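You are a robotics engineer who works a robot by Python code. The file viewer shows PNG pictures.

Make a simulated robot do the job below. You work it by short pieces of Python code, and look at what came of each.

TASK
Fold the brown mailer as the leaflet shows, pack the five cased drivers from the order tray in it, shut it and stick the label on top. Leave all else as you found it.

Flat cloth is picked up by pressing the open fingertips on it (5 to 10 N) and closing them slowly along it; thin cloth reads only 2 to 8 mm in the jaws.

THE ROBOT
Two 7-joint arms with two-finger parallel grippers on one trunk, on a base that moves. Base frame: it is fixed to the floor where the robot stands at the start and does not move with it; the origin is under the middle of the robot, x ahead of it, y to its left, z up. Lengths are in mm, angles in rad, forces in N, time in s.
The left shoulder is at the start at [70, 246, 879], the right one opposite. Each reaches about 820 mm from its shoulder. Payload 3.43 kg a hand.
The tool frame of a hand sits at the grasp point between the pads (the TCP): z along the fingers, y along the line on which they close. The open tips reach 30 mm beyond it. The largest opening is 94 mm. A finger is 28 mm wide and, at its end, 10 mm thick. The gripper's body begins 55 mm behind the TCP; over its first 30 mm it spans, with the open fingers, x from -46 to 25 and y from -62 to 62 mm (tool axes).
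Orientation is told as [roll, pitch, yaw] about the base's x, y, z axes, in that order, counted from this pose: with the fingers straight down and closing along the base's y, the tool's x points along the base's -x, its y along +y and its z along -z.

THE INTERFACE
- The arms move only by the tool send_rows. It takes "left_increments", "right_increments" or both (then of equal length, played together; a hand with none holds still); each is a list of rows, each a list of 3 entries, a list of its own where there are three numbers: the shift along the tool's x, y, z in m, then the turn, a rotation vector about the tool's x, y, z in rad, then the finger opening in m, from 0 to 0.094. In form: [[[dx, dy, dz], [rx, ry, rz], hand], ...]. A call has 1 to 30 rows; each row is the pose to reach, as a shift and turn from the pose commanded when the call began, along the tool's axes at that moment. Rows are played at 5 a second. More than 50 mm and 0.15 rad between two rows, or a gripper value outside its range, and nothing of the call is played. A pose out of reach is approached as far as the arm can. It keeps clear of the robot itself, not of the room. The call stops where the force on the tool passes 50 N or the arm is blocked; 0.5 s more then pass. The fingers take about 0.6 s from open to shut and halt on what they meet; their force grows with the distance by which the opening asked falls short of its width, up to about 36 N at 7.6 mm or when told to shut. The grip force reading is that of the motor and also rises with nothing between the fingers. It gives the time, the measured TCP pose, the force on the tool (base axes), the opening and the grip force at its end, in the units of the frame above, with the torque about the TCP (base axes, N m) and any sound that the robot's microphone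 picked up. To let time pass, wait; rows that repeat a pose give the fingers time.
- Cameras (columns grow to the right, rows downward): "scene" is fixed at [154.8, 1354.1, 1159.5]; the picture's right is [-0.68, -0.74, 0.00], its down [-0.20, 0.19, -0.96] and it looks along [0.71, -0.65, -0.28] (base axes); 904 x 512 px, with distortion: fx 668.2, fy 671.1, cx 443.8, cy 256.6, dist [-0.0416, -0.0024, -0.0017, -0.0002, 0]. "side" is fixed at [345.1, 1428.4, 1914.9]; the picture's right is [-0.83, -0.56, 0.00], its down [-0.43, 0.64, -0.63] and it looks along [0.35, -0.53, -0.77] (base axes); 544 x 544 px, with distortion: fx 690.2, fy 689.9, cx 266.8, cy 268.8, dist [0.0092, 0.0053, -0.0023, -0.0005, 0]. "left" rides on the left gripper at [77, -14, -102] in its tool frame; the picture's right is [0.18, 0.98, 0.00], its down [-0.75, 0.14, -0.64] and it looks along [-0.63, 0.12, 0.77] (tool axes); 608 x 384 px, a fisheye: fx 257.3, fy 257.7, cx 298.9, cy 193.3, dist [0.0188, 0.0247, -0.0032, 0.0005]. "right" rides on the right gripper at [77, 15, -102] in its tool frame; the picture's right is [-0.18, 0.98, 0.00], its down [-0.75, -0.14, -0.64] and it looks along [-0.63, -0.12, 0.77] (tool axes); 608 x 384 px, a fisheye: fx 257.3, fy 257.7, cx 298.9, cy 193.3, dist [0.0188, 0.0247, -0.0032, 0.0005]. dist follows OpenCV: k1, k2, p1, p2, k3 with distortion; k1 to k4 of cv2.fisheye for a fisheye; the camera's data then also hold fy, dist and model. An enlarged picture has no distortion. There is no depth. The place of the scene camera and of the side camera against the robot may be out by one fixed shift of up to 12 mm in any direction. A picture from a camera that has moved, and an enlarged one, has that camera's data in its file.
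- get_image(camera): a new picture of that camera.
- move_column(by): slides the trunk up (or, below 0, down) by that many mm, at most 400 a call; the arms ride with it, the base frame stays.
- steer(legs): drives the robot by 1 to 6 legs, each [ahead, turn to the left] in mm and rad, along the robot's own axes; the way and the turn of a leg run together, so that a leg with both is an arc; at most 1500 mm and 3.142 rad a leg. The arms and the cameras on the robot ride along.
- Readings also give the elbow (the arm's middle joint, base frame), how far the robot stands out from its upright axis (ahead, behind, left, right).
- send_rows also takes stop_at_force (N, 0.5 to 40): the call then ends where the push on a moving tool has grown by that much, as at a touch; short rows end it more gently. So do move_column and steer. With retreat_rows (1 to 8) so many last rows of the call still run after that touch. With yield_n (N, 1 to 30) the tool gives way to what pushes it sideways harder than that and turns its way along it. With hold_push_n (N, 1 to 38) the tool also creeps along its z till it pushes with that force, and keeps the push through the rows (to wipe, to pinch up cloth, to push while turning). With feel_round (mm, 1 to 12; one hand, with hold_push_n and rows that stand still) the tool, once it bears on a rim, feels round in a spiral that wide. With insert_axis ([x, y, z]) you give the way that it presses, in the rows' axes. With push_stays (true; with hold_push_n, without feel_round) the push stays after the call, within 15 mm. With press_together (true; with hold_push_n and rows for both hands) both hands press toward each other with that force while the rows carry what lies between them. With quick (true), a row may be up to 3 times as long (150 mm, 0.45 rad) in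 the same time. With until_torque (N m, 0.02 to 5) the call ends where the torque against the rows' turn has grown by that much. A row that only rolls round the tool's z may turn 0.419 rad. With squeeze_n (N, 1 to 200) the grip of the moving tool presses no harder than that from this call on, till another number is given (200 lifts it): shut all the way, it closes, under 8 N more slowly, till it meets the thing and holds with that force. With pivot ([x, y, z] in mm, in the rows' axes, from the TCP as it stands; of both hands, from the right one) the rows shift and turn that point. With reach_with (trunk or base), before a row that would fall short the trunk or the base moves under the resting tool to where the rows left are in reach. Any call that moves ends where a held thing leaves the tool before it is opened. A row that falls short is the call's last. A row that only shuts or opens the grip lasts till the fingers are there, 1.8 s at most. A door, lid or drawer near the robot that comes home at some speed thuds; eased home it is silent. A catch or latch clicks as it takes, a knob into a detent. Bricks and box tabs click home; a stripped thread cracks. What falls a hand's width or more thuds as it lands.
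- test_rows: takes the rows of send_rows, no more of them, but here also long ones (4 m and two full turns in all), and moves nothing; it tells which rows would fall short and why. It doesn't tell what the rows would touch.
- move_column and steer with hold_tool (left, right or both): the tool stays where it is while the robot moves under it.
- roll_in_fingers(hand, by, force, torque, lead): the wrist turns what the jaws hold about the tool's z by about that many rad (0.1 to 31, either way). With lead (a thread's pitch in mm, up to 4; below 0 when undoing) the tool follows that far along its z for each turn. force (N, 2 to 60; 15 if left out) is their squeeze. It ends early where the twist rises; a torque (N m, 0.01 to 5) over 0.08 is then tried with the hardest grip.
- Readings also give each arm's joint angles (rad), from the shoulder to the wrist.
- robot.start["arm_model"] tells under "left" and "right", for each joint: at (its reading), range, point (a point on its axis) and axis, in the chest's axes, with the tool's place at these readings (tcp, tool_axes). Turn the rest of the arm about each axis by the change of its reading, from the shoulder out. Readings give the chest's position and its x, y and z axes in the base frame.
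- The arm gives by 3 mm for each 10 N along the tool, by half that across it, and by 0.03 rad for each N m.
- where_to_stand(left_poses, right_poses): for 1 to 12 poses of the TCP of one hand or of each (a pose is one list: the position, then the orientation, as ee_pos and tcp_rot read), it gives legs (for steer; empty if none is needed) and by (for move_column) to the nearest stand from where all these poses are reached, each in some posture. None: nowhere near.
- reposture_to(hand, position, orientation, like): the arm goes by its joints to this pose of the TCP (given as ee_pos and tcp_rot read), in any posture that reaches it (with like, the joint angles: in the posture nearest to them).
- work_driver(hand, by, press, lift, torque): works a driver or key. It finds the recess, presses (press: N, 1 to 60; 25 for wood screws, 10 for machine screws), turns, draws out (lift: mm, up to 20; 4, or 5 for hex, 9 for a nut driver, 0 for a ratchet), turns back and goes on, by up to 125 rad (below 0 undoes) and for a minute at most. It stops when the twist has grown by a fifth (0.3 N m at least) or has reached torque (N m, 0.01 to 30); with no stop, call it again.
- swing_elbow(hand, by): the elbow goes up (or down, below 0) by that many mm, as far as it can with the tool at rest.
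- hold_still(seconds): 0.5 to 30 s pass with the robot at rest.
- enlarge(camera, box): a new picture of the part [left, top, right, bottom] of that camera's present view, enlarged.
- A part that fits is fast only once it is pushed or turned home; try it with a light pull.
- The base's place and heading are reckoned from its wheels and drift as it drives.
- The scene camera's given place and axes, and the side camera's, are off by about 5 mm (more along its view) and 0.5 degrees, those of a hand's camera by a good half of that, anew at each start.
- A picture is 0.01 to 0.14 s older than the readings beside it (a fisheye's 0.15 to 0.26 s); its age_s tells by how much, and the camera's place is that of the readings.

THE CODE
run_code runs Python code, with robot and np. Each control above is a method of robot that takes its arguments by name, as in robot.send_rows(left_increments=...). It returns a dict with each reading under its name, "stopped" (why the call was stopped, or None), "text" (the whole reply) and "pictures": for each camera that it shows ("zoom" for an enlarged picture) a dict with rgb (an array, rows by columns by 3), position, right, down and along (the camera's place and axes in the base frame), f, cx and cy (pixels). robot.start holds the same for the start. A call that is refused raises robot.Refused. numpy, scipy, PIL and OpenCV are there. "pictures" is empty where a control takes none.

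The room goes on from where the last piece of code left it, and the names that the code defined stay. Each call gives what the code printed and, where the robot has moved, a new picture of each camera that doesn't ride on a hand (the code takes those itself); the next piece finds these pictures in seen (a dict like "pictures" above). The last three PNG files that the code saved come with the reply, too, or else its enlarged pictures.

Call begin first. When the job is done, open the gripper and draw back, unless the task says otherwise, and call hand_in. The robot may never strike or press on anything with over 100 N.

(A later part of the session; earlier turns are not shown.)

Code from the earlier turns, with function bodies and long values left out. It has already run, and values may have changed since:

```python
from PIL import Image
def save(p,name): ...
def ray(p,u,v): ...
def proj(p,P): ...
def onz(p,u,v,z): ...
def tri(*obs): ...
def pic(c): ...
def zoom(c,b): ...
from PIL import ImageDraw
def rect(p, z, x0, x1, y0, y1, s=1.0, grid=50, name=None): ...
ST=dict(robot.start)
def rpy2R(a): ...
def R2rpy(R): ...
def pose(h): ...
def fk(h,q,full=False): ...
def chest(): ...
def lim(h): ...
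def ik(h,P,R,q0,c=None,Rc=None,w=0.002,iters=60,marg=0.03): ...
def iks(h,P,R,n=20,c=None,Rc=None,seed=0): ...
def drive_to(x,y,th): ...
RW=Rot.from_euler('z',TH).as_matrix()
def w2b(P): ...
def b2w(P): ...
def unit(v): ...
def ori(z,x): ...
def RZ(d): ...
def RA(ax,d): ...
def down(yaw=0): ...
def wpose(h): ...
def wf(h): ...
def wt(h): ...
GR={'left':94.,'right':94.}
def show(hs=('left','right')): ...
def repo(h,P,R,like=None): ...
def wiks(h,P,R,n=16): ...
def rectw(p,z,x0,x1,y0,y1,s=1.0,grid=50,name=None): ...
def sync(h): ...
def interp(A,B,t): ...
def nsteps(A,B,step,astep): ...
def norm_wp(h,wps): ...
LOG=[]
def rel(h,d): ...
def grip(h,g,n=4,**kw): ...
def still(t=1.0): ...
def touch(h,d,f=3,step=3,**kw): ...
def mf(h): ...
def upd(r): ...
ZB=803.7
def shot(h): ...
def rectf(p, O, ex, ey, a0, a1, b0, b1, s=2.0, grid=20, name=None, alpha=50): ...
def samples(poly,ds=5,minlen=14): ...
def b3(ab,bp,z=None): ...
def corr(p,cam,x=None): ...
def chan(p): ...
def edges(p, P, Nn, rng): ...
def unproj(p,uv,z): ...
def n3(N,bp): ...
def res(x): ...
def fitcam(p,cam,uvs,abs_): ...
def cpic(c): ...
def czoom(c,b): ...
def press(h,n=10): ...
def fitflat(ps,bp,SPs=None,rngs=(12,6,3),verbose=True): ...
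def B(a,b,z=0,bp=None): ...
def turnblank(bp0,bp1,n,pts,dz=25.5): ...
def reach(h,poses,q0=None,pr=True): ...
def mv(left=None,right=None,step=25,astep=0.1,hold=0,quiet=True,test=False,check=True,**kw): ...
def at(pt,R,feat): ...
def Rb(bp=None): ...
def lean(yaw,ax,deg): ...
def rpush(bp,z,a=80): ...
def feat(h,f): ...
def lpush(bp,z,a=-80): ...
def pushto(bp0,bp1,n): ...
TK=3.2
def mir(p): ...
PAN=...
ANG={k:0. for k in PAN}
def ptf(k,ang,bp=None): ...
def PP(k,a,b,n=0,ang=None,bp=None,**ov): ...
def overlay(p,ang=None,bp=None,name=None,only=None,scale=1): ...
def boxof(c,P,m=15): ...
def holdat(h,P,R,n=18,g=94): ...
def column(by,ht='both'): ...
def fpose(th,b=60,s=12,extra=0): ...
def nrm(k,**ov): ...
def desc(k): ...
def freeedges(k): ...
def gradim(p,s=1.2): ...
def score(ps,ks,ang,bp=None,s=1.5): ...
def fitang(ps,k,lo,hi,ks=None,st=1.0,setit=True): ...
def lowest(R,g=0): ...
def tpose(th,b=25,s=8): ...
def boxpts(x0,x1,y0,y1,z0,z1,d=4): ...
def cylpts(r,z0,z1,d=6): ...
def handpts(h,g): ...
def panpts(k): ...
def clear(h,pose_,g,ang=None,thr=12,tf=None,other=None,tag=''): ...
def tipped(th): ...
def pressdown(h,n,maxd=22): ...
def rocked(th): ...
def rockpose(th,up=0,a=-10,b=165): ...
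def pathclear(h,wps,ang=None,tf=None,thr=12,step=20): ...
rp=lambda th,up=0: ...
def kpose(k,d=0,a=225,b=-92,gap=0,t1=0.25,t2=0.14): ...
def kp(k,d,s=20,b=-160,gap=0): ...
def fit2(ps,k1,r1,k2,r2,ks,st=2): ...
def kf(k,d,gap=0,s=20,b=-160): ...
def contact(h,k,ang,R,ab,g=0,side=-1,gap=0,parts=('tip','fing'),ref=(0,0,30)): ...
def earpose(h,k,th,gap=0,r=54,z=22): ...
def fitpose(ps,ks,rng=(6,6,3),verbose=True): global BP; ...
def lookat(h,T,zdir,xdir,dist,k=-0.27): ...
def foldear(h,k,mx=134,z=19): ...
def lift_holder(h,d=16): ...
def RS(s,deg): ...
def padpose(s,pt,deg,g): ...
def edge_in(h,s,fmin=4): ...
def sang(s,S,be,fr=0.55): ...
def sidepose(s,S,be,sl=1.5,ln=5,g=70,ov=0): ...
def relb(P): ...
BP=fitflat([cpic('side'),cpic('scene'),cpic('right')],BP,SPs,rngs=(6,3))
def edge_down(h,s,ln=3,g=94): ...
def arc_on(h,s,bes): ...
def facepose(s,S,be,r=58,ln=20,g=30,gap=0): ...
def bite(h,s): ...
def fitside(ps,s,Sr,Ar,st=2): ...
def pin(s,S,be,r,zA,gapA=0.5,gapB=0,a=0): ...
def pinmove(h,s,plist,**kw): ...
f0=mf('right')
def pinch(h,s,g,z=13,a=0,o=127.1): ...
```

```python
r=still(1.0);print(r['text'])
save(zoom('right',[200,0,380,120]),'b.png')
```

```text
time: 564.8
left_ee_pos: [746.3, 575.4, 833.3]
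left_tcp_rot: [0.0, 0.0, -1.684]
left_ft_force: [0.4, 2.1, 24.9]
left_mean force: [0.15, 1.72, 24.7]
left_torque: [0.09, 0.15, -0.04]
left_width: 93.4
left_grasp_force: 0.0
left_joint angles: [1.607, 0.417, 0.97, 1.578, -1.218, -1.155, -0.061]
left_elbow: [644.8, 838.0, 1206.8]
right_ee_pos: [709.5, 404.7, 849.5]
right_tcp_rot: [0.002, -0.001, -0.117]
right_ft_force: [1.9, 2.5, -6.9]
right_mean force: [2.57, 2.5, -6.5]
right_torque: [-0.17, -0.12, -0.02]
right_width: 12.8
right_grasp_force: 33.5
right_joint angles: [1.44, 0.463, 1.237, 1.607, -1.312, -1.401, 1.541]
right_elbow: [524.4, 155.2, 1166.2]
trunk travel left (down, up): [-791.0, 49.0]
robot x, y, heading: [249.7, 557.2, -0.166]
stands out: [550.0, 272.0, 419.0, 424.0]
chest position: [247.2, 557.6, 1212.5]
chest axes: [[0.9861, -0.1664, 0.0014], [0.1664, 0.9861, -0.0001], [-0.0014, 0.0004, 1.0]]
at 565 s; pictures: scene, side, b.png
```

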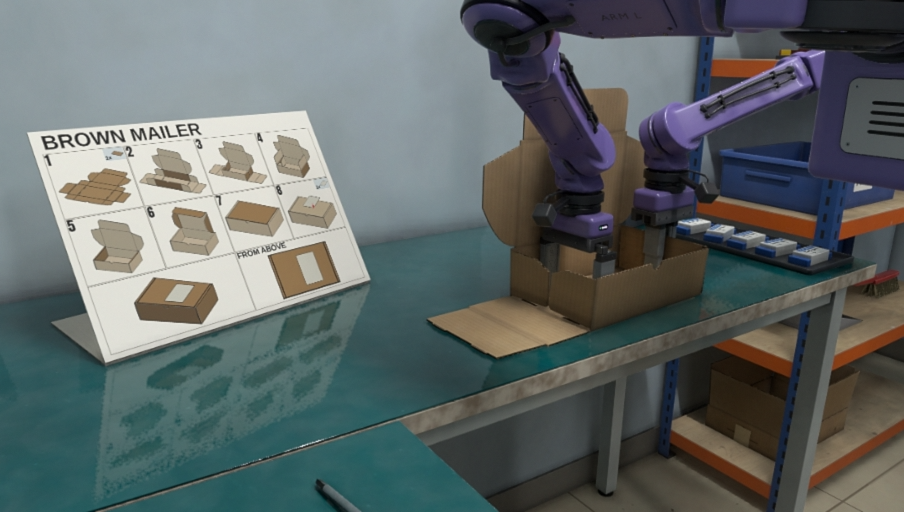

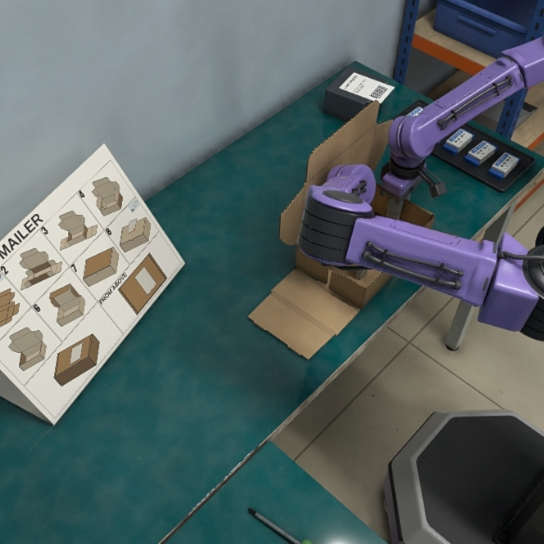

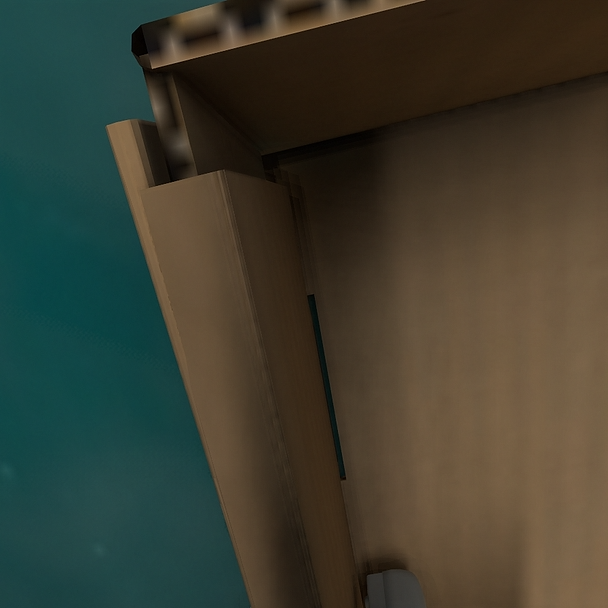

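```python
print([l for t in LOG for l in t.split('\n') if 'click' in l or 'sound' in l or 'heard' in l])
r=mv(right=[rel('right',[0,0,-5])],step=1.5,hold=3);print((mf('right')-f0).round(1),'w',ST['right_width'],'gf',ST['right_grasp_force'])
for g in(11,15,19,26):
    r=grip('right',g);print(g,(mf('right')-f0).round(1),'w',ST['right_width'],'gf',ST['right_grasp_force'])
save(zoom('right',[200,0,380,120]),'b.png');overlay(cpic('right'),sang(-1,90,180,0.5),name='a.png',scale=1.6)
```

```text
[]
[ 1.7 -2.6  4.7] w 12.8 gf 33.8
11 [ 1.1 -1.4  0.6] w 13.3 gf 9.4
15 [ 0.1 -0.8  0.4] w 15.5 gf 0.1
19 [-0.3 -0.8  0. ] w 19.4 gf 0.1
26 [-0.4 -0.7  0.4] w 26.5 gf 0.1
at 572 s; pictures: scene, side, b.png, a.png
```

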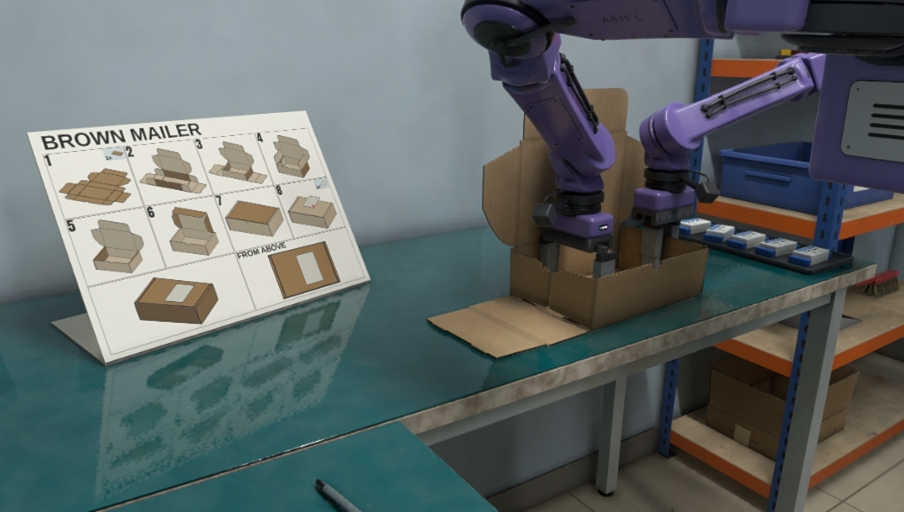

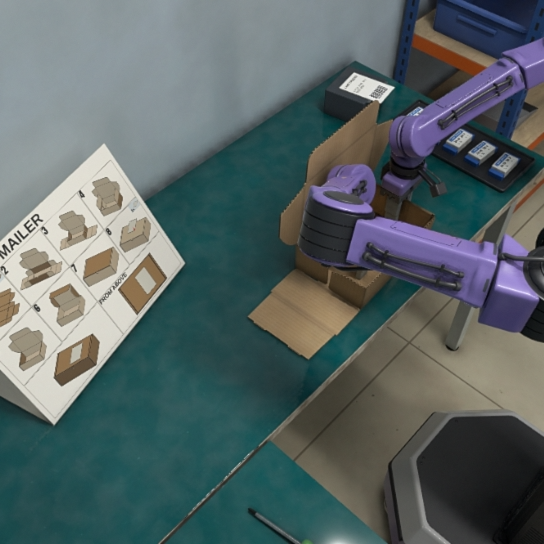

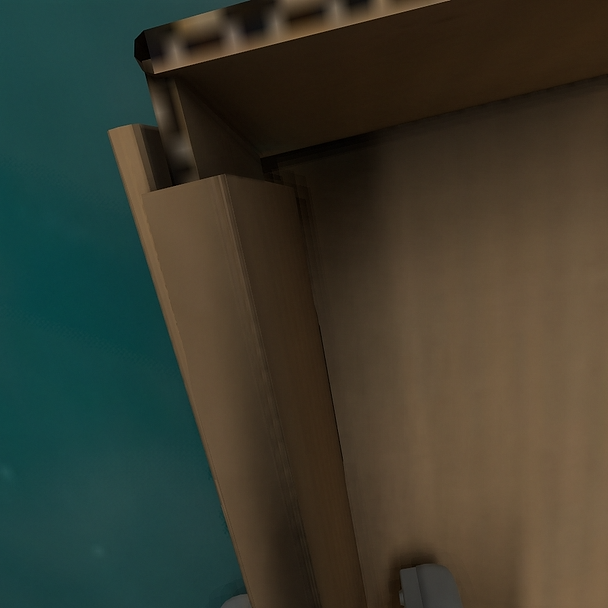

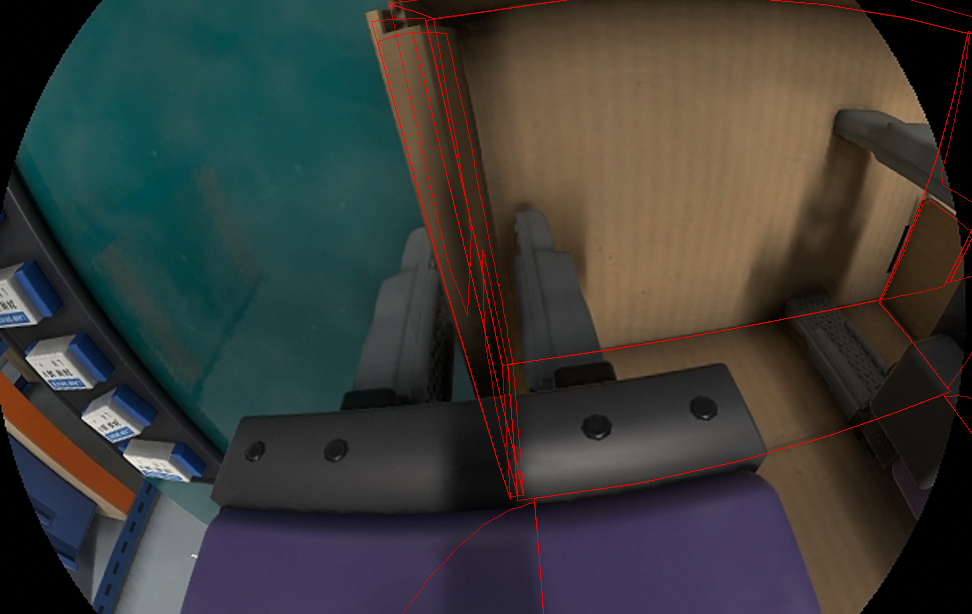

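```python
ANG.update(sang(-1,90,180,0.5))
mv(right=[(None,None,40),rel('right',[0,0,100]),(B(-20,-260,150),RS(-1,15))])
lift_holder('left');mv(left=[B(0,50,45),B(-5,50,140)])
lk=lookat('left',B(0,-118,5),Rb()@[0,-0.35,-1],Rb()@[0,1,0],240,k=-0.30);print(relb(lk[0]))
pathclear('left',[lk]);mv(left=[lk],hold=2)
p=cpic('left');overlay(p,name='a.png',scale=1.5)
uv=proj(p,w2b([B(-85,-118,0),B(85,-118,0),B(0,-118,40)]));print(uv)
save(zoom('left',[uv[:,0].min(),uv[:,1].min()-25,uv[:,0].max(),uv[:,1].max()+25]),'b.png')
```

```text
[ 14.    -83.341 128.354]
 seg 0 tip-D 11, fing-D 6, body-D 4, body-T 4
pathclear done
[[199.92   74.678]
 [374.111 104.391]
 [284.078 113.968]]
at 579 s; pictures: scene, side, a.png, b.png
```

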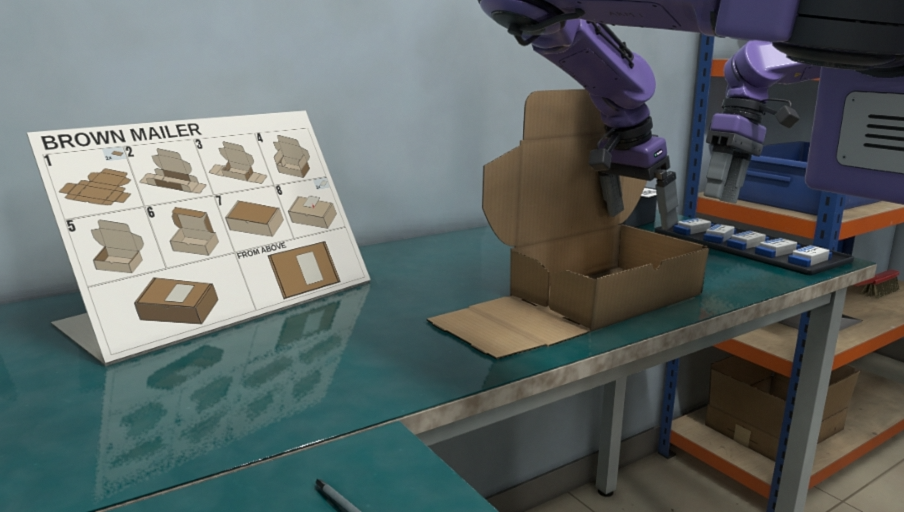

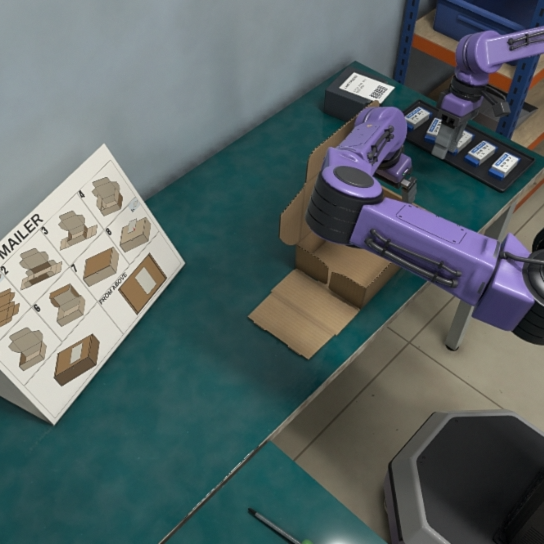

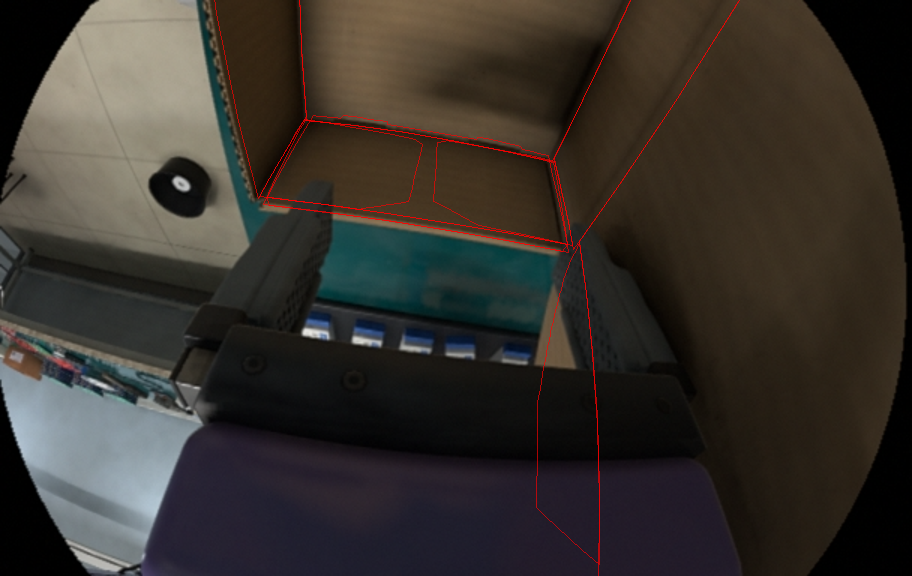

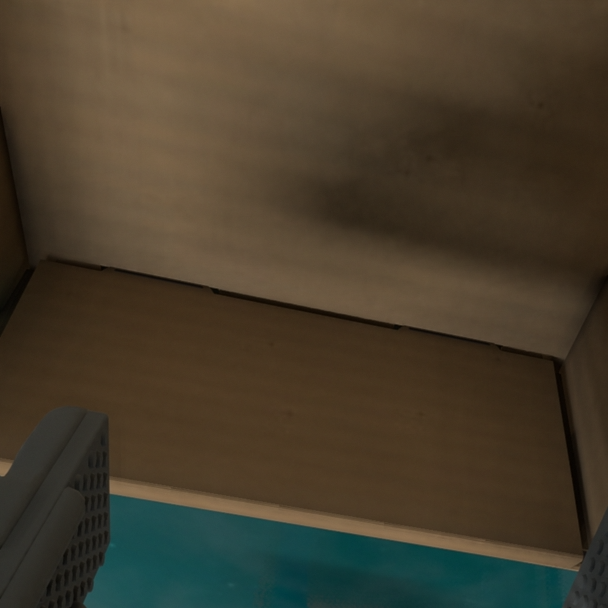

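```python
def bright(im,g=2.2): return np.clip(im.astype(float)*g,0,255).astype(np.uint8)
ims=[]
for a in(-43,43):
    uv=proj(p,w2b([B(a,-118,0)]))[0];ims.append(bright(zoom('left',[uv[0]-32,uv[1]-14,uv[0]+32,uv[1]+14])['rgb'])[150:460])
Image.fromarray(np.vstack(ims)).resize((1216,1240),Image.BICUBIC).save('a.png')
```

```text
at 579 s; pictures: a.png
```

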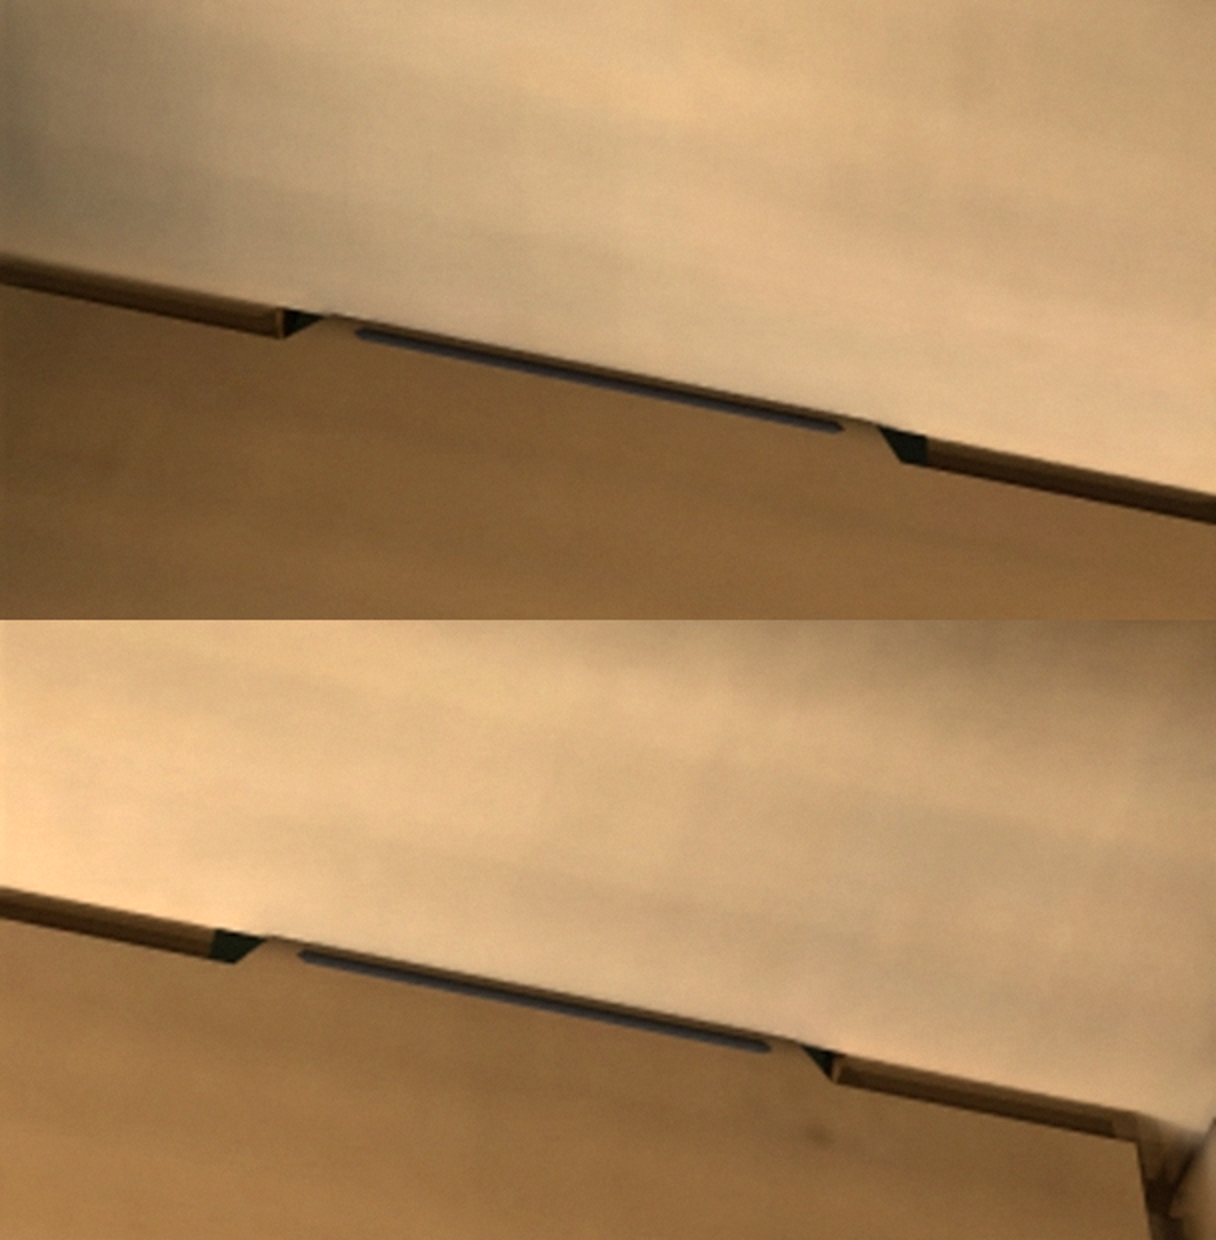

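```python
mv(left=[B(-5,70,150),(B(-20,230,150),Rb()@down(-45))])
def rimpress(h,s,n=16,a=0,o=114):
    mv(**{h:[(B(a,s*o,130),RS(s,0),0),B(a,s*o,30+79)]},hold=3);f0=mf(h)
    for i in range(16):
        mv(**{h:[rel(h,[0,0,-1.2])]},hold=2);f=(mf(h)-f0);print(relb(feat(h,[0,0,30])).round(1),f.round(1))
        if f[2]>n:break
rimpress('right',-1)
```

```text
[  -1.2 -112.9   77. ] [-0.1  0.7 -0.2]
[  -0.9 -112.6   76.6] [-1.8 -1.   1.6]
[  -1.7 -112.2   76.7] [-2.6 -1.   3. ]
[  -1.  -112.6   75.9] [-0.8 -0.2  4.5]
[  -1.  -112.6   75.6] [0.2 0.2 5.6]
[  -1.  -112.6   75.4] [0.6 0.7 7.8]
[  -0.4 -113.4   74.4] [-0.6 -0.7  9.9]
[  -0.4 -113.3   74.4] [-0.9 -1.1 10.3]
[  -0.4 -113.3   74.2] [-1.7 -2.  12.6]
[  -0.4 -113.3   73.9] [-2.8 -0.9 14.8]
[  -0.6 -113.8   73.9] [-2.5 -0.9 16.6]
at 594 s; pictures: scene, side
```

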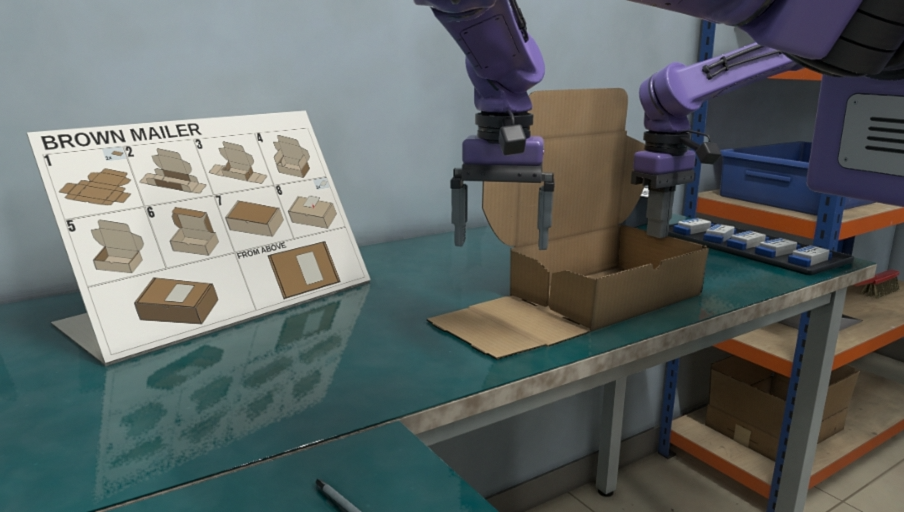

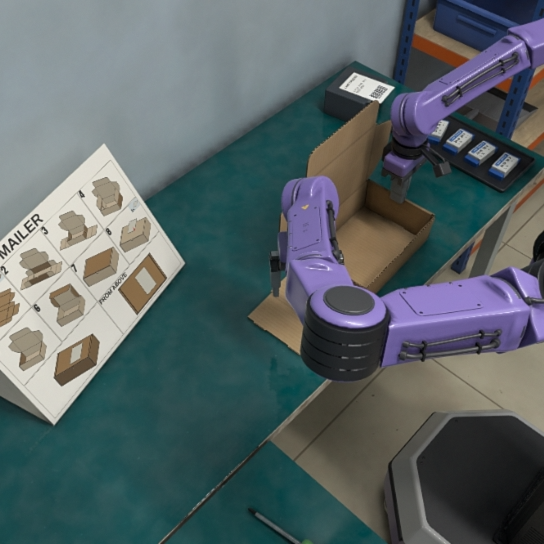

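```python
def tabview(c,s,wd=26):
    P=[B(a,s*118,0) for a in(20,66)];b=boxof(c,P,6)
    return bright(zoom(c,b)['rgb'],1.8)
a1=tabview('scene',-1);b1=tabview('side',-1)
mv(right=[rel('right',[0,0,25])],step=5,hold=2);sync('right')
a2=tabview('scene',-1);b2=tabview('side',-1)
Image.fromarray(np.vstack([a1,a2])).save('a.png');Image.fromarray(np.hstack([b1,b2])).save('b.png')
```

```text
at 595 s; pictures: scene, side, a.png, b.png
```

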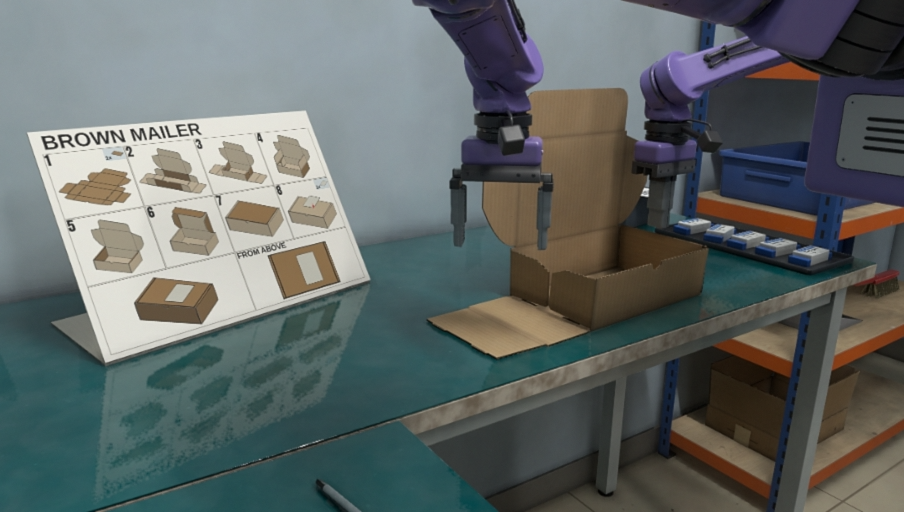

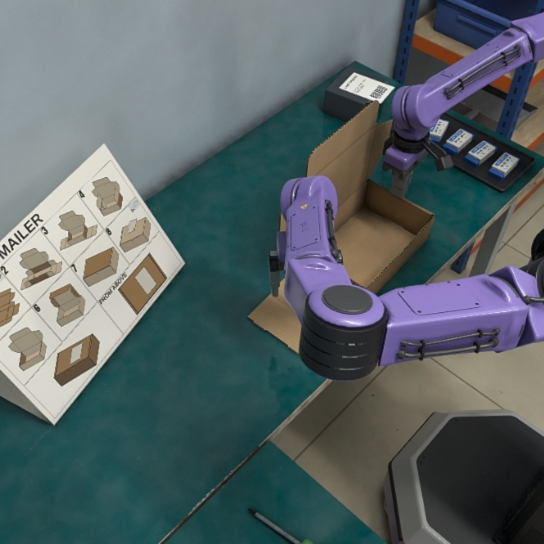

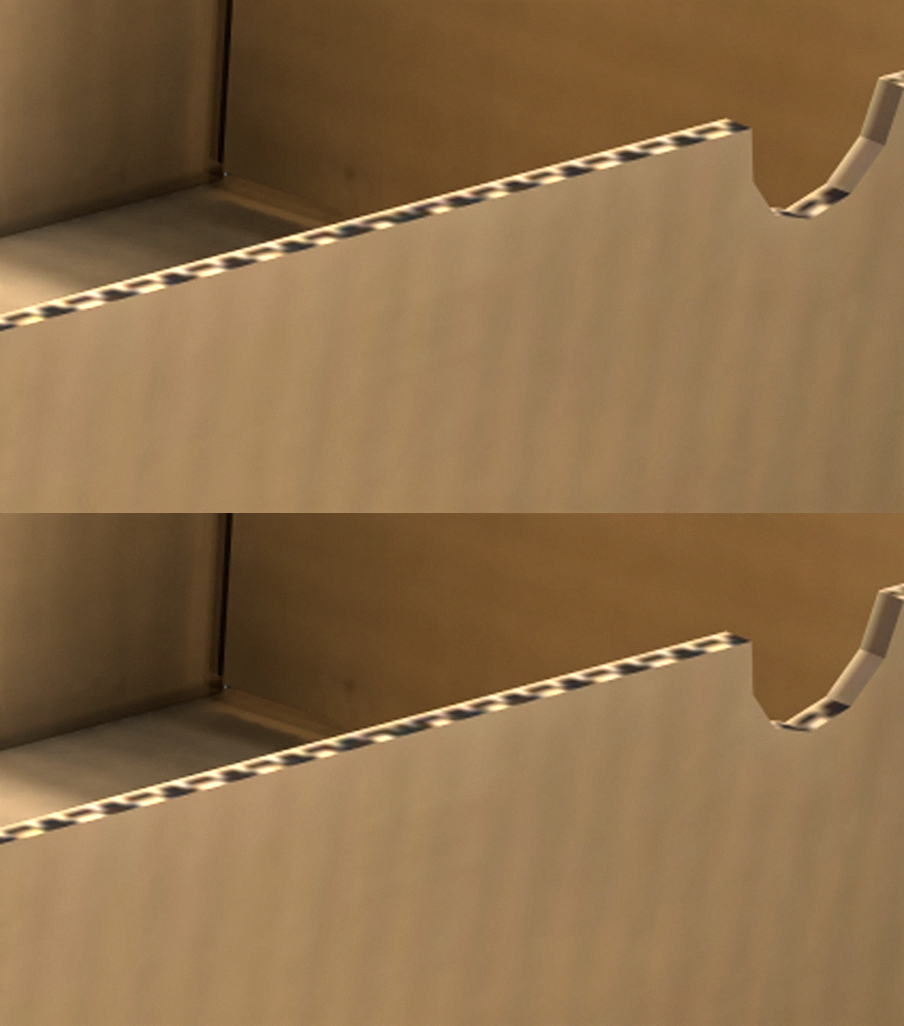

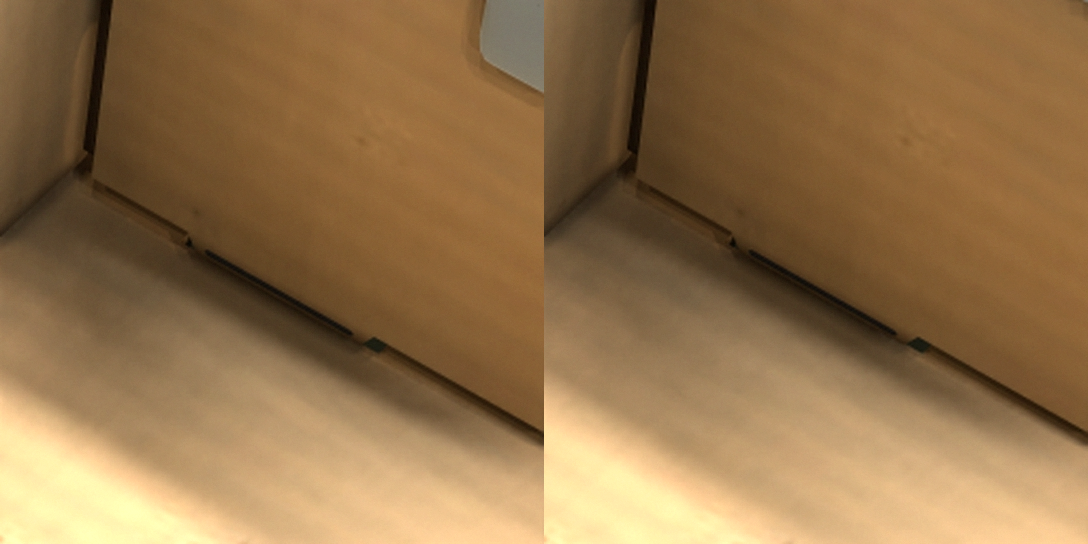

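```python
def ptf(k,ang,bp=None):
    bp=BP if bp is None else bp
    if k=='base': return Rb(bp),np.array([bp[0],bp[1],ZB-TK/2])
    par,hp,ax,_=PAN[k];R,t=ptf(par,ang,bp);Ri=RA(ax,ang[k]);h=np.array([*hp,TK/2])
    return R@Ri,t+R@(h-Ri@h)
def overlay(p,ang=None,bp=None,name=None,only=None,scale=1,n=-TK/2):
    ang=ANG if ang is None else ang
    I=Image.fromarray(p['rgb']);
    if scale!=1:I=I.resize((int(I.size[0]*scale),int(I.size[1]*scale)),Image.BICUBIC)
    d=ImageDraw.Draw(I,'RGBA')
    for k in (only or PAN):
        R,t=ptf(k,ang,bp);pl=np.array(PAN[k][3],float);pl=np.vstack([pl,pl[:1]])
        pts=np.vstack([np.linspace(pl[i],pl[i+1],6) for i in range(len(pl)-1)])
        uv=(proj(p,w2b(np.c_[pts,np.full(len(pts),n)]@R.T+t))+0.5)*scale-0.5
        d.line([tuple(x) for x in uv],fill=(255,0,0,150),width=1)
    if name:I.save(name)
    return I
ps=[czoom('side',[270,90,460,330]),czoom('scene',[410,200,730,370]),czoom('scene',[450,70,720,250])]
fitpose(ps[:2],['SL','IL','SR','F'])
fitang(ps[:2],'F',84,95,['F','FL'],0.5);fit2(ps,'K',(84,94),'D',(86,100),['KL','DL','DR','T'],1);fitang(ps[:2],'FL',80,100);fitang(ps[:2],'KL',80,100)
overlay(ps[1],name='a.png');q=czoom('scene',[670,228,725,262]);save(q,'b.png');overlay(q,name='c.png',only=['SR','MR','IR','F'])
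```

```text
pose [470.9  48.1   2.5] 211.8
F = 88.0 score 75.8 median 53.0
K 90.0 D 2.0
FL = 90.0 score 24.9 median 18.9
KL = 94.0 score 24.6 median 16.0
at 595 s; pictures: a.png, b.png, c.png
```

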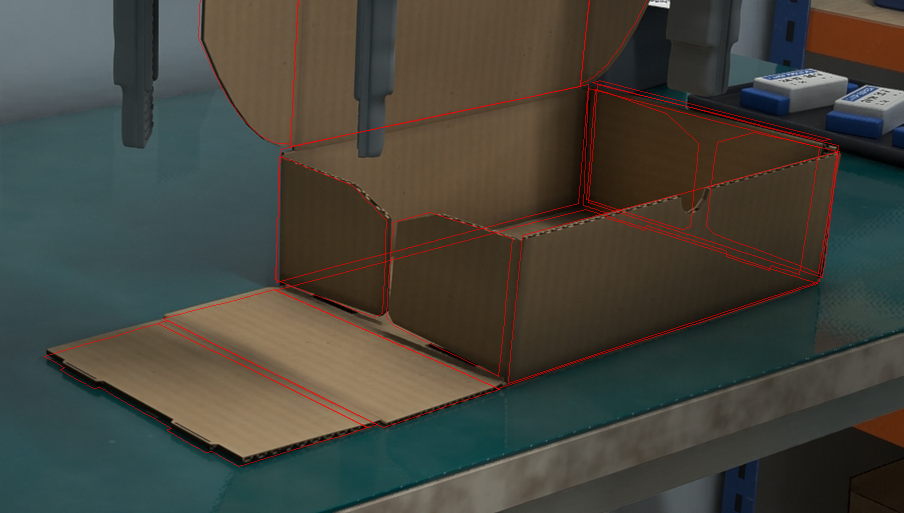

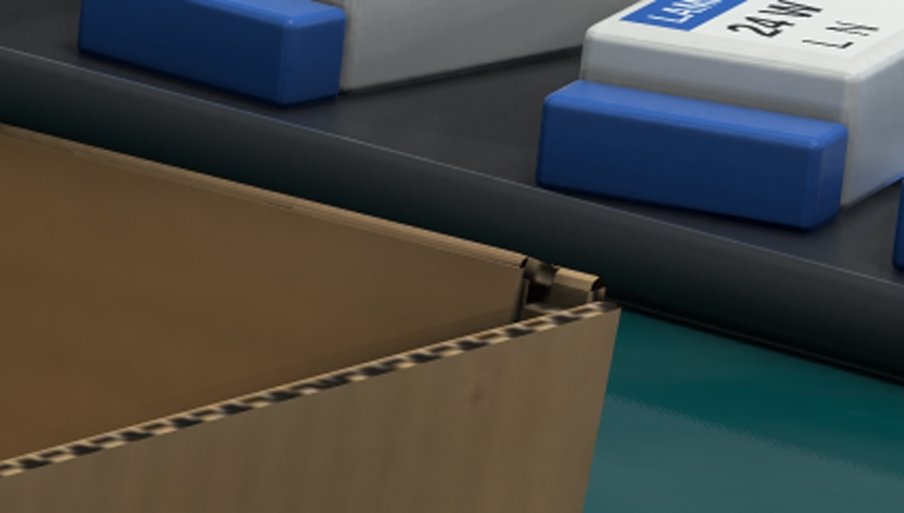

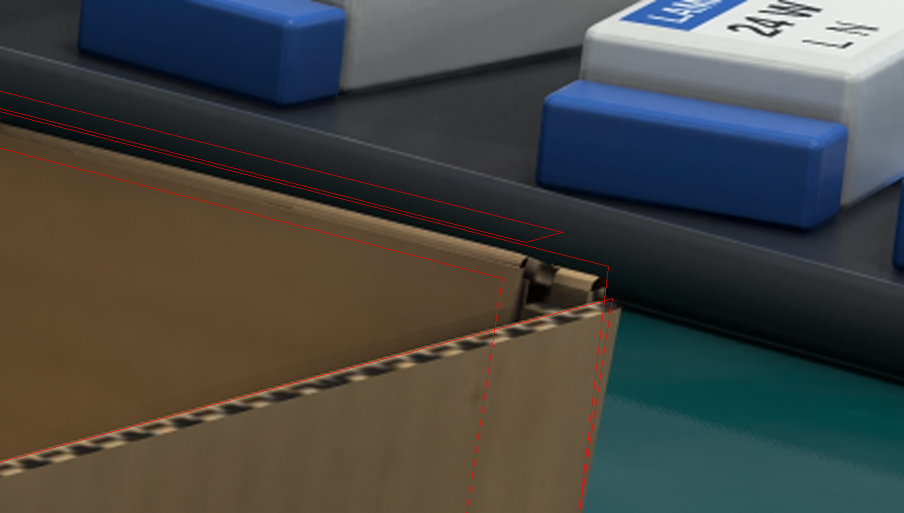

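```python
HZ=0.0
def ptf(k,ang,bp=None):
    bp=BP if bp is None else bp
    if k=='base': return Rb(bp),np.array([bp[0],bp[1],ZB-TK/2])
    par,hp,ax,_=PAN[k];R,t=ptf(par,ang,bp);Ri=RA(ax,ang[k]);h=np.array([*hp,HZ])
    return R@Ri,t+R@(h-Ri@h)
Rv=Rb()@lean(0,[0,1,0],-48)
W=[(B(-20,-130,140),None,94),(B(-70,-137,118),Rv)];pathclear('right',W);mv(right=W,hold=3)
p=cpic('right');print(relb(b2w(p['position'])))
uv=proj(p,w2b([B(-79,-121,74)]))[0];print(uv)
q=czoom('right',[uv[0]-40,uv[1]-30,uv[0]+40,uv[1]+30]);save(q,'a.png')
rectf(q,w2b(B(-79,0,0)),[0,0,1],RW@Rb()[:,1],62,86,-136,-108,30,2,'b.png',40)
```

```text
pathclear done
[-196.75  -125.046  125.727]
[322.608  93.204]
at 598 s; pictures: scene, side, a.png, b.png
```

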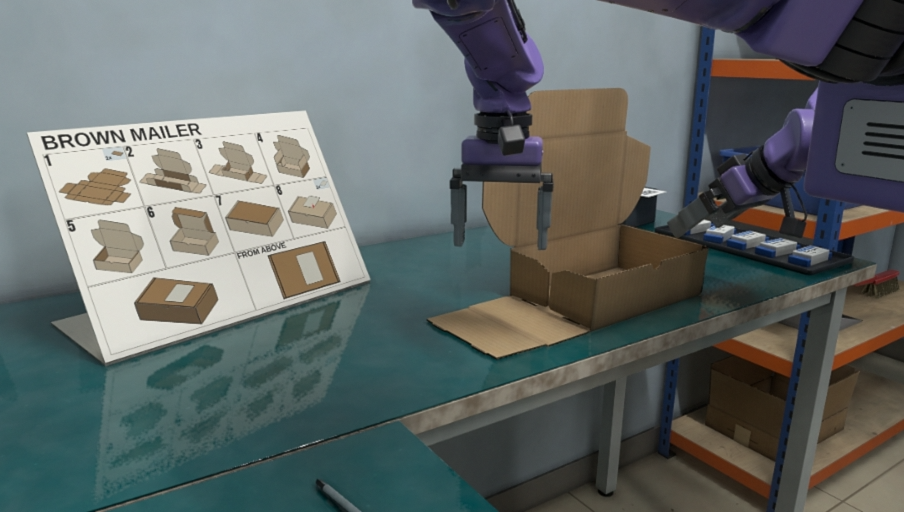

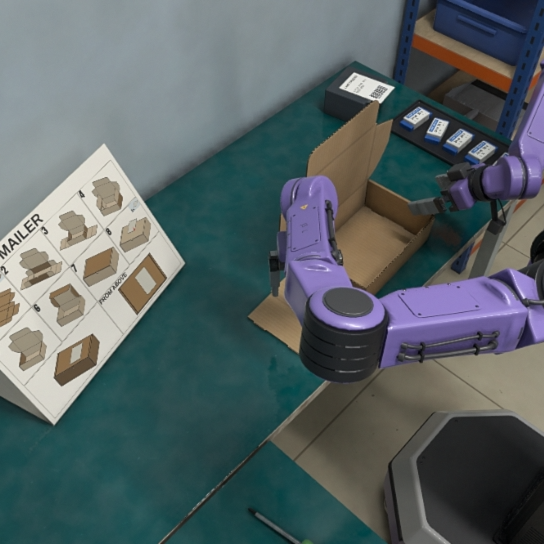

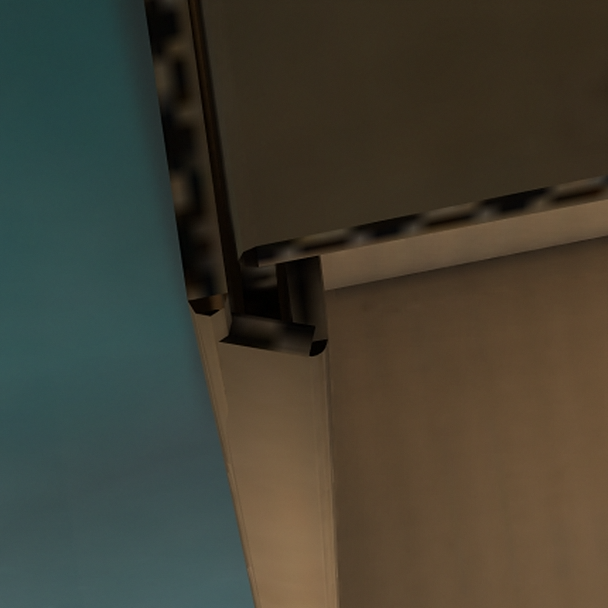

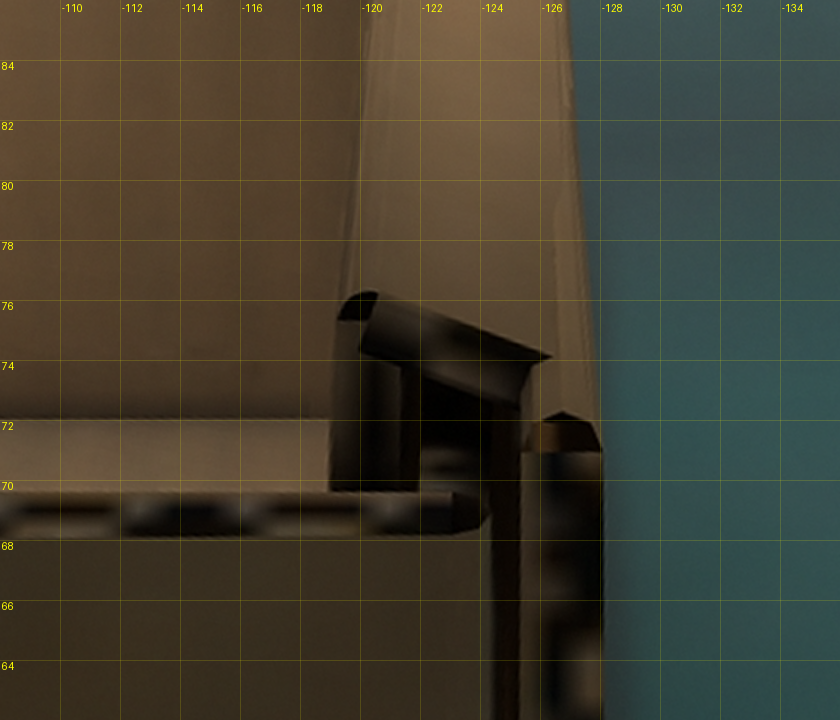

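```python
mv(right=[(B(-20,-130,140),RS(-1,0),0)])
mv(right=[B(0,-120,125),B(0,-120,30+79)],hold=3);f0=mf('right')
ims=[tabview('side',-1)]
for i in range(14):
    mv(right=[rel('right',[0,0,-1.8])],hold=2);f=(mf('right')-f0);print(relb(feat('right',[0,0,30])).round(1),f.round(1))
    if f[2]>34:break
ims.append(tabview('side',-1))
mv(right=[rel('right',[0,0,35])],step=4,hold=2);sync('right');ims.append(tabview('side',-1))
Image.fromarray(np.hstack(ims)).save('a.png')
```

```text
[   0.7 -120.9   77.4] [-0.6 -0.3  1.2]
[   0.6 -120.8   77.1] [-1.9 -0.4  4.3]
[   0.6 -120.8   77. ] [-2.2 -0.4  7.4]
[   0.6 -120.8   76.9] [-2.5 -1.7 11.6]
[   0.7 -120.8   76.9] [-2.  -1.4 13.9]
[   0.8 -122.1   76. ] [-0.5 -2.9 16.1]
[   0.8 -121.9   76. ] [-0.4 -2.8 18. ]
!! right off by [ 0.8 -1.9 11.4]
[   0.8 -121.9   76. ] [ 0.4 -3.  22.8]
!! right off by [ 0.7 -1.8 13.1]
[   0.8 -121.8   75.9] [ 0.6 -2.6 27.1]
!! right off by [ 0.8 -1.8 14.9]
[   0.9 -121.8   75.9] [-0.5 -3.1 31.5]
!! right off by [ 0.8 -1.8 16.7]
[   0.8 -121.8   75.9] [-1.8 -2.6 34.4]
at 612 s; pictures: scene, side, a.png
```

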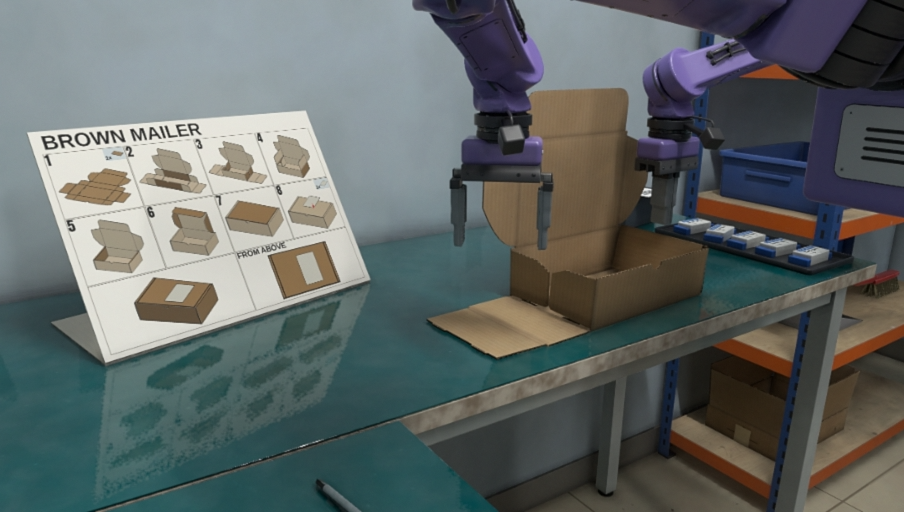

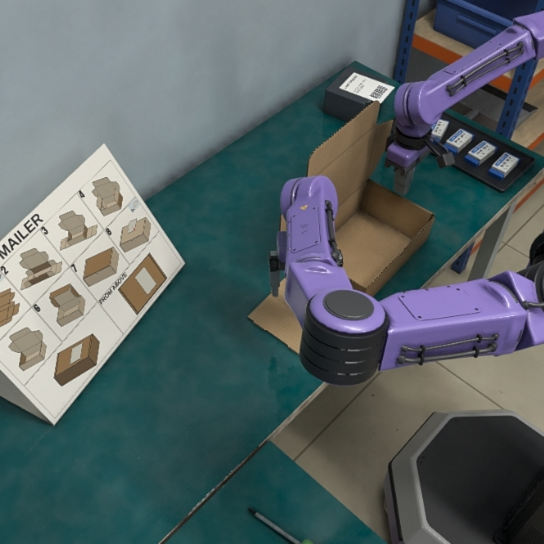

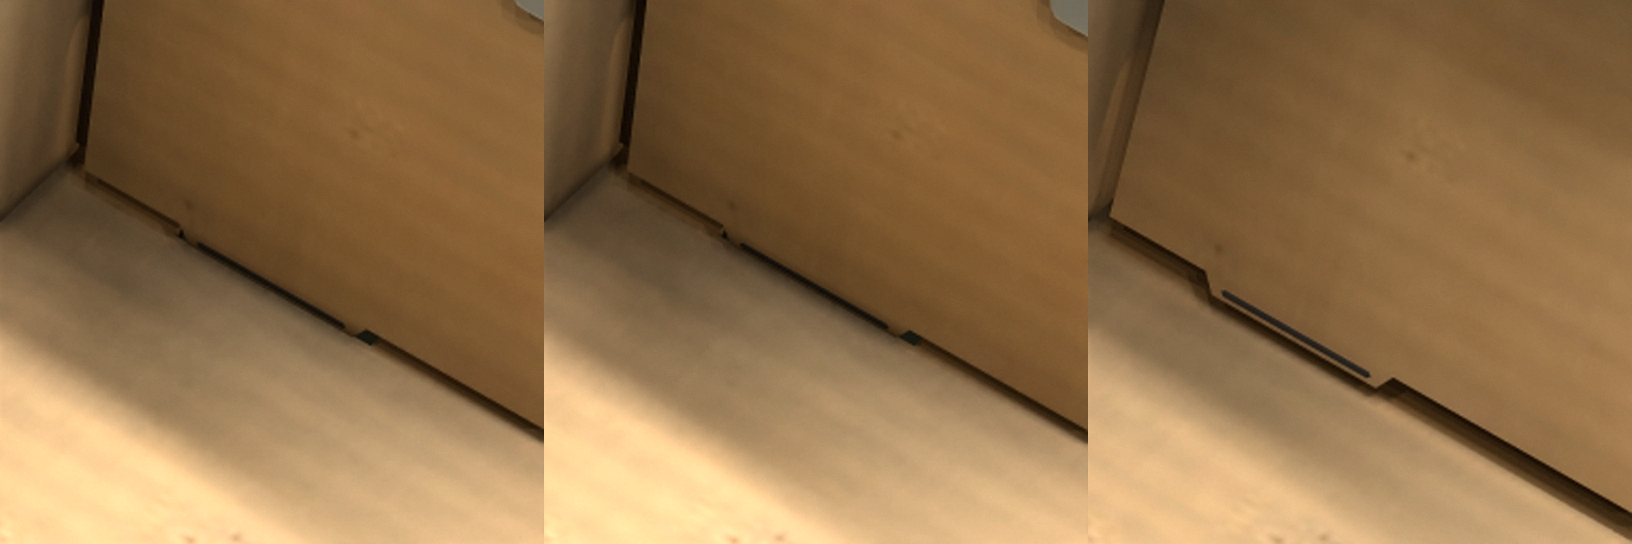

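```python
TK=2.8
def section(s,name,a=-79,c='scene'):
    b=boxof(c,[B(a,s*108,62),B(a,s*136,86),B(a,s*108,86),B(a,s*136,62)],8);q=czoom(c,b)
    return rectf(q,w2b(B(a,0,0)),[0,0,1],RW@Rb()[:,1],62,86,min(s*108,s*136),max(s*108,s*136),22,2,name,35)
section(-1,'a.png')
ps=[czoom('side',[330,150,460,280]),cpic('right')]
q=ps[0]
rectf(q,w2b(B(0,0,0)),RW@Rb()[:,0],RW@Rb()[:,1],-95,95,-150,-80,5,10,'b.png',35)
overlay(ps[1],name='c.png',scale=1.5,n=0)
```

```text
at 612 s; pictures: a.png, b.png, c.png
```

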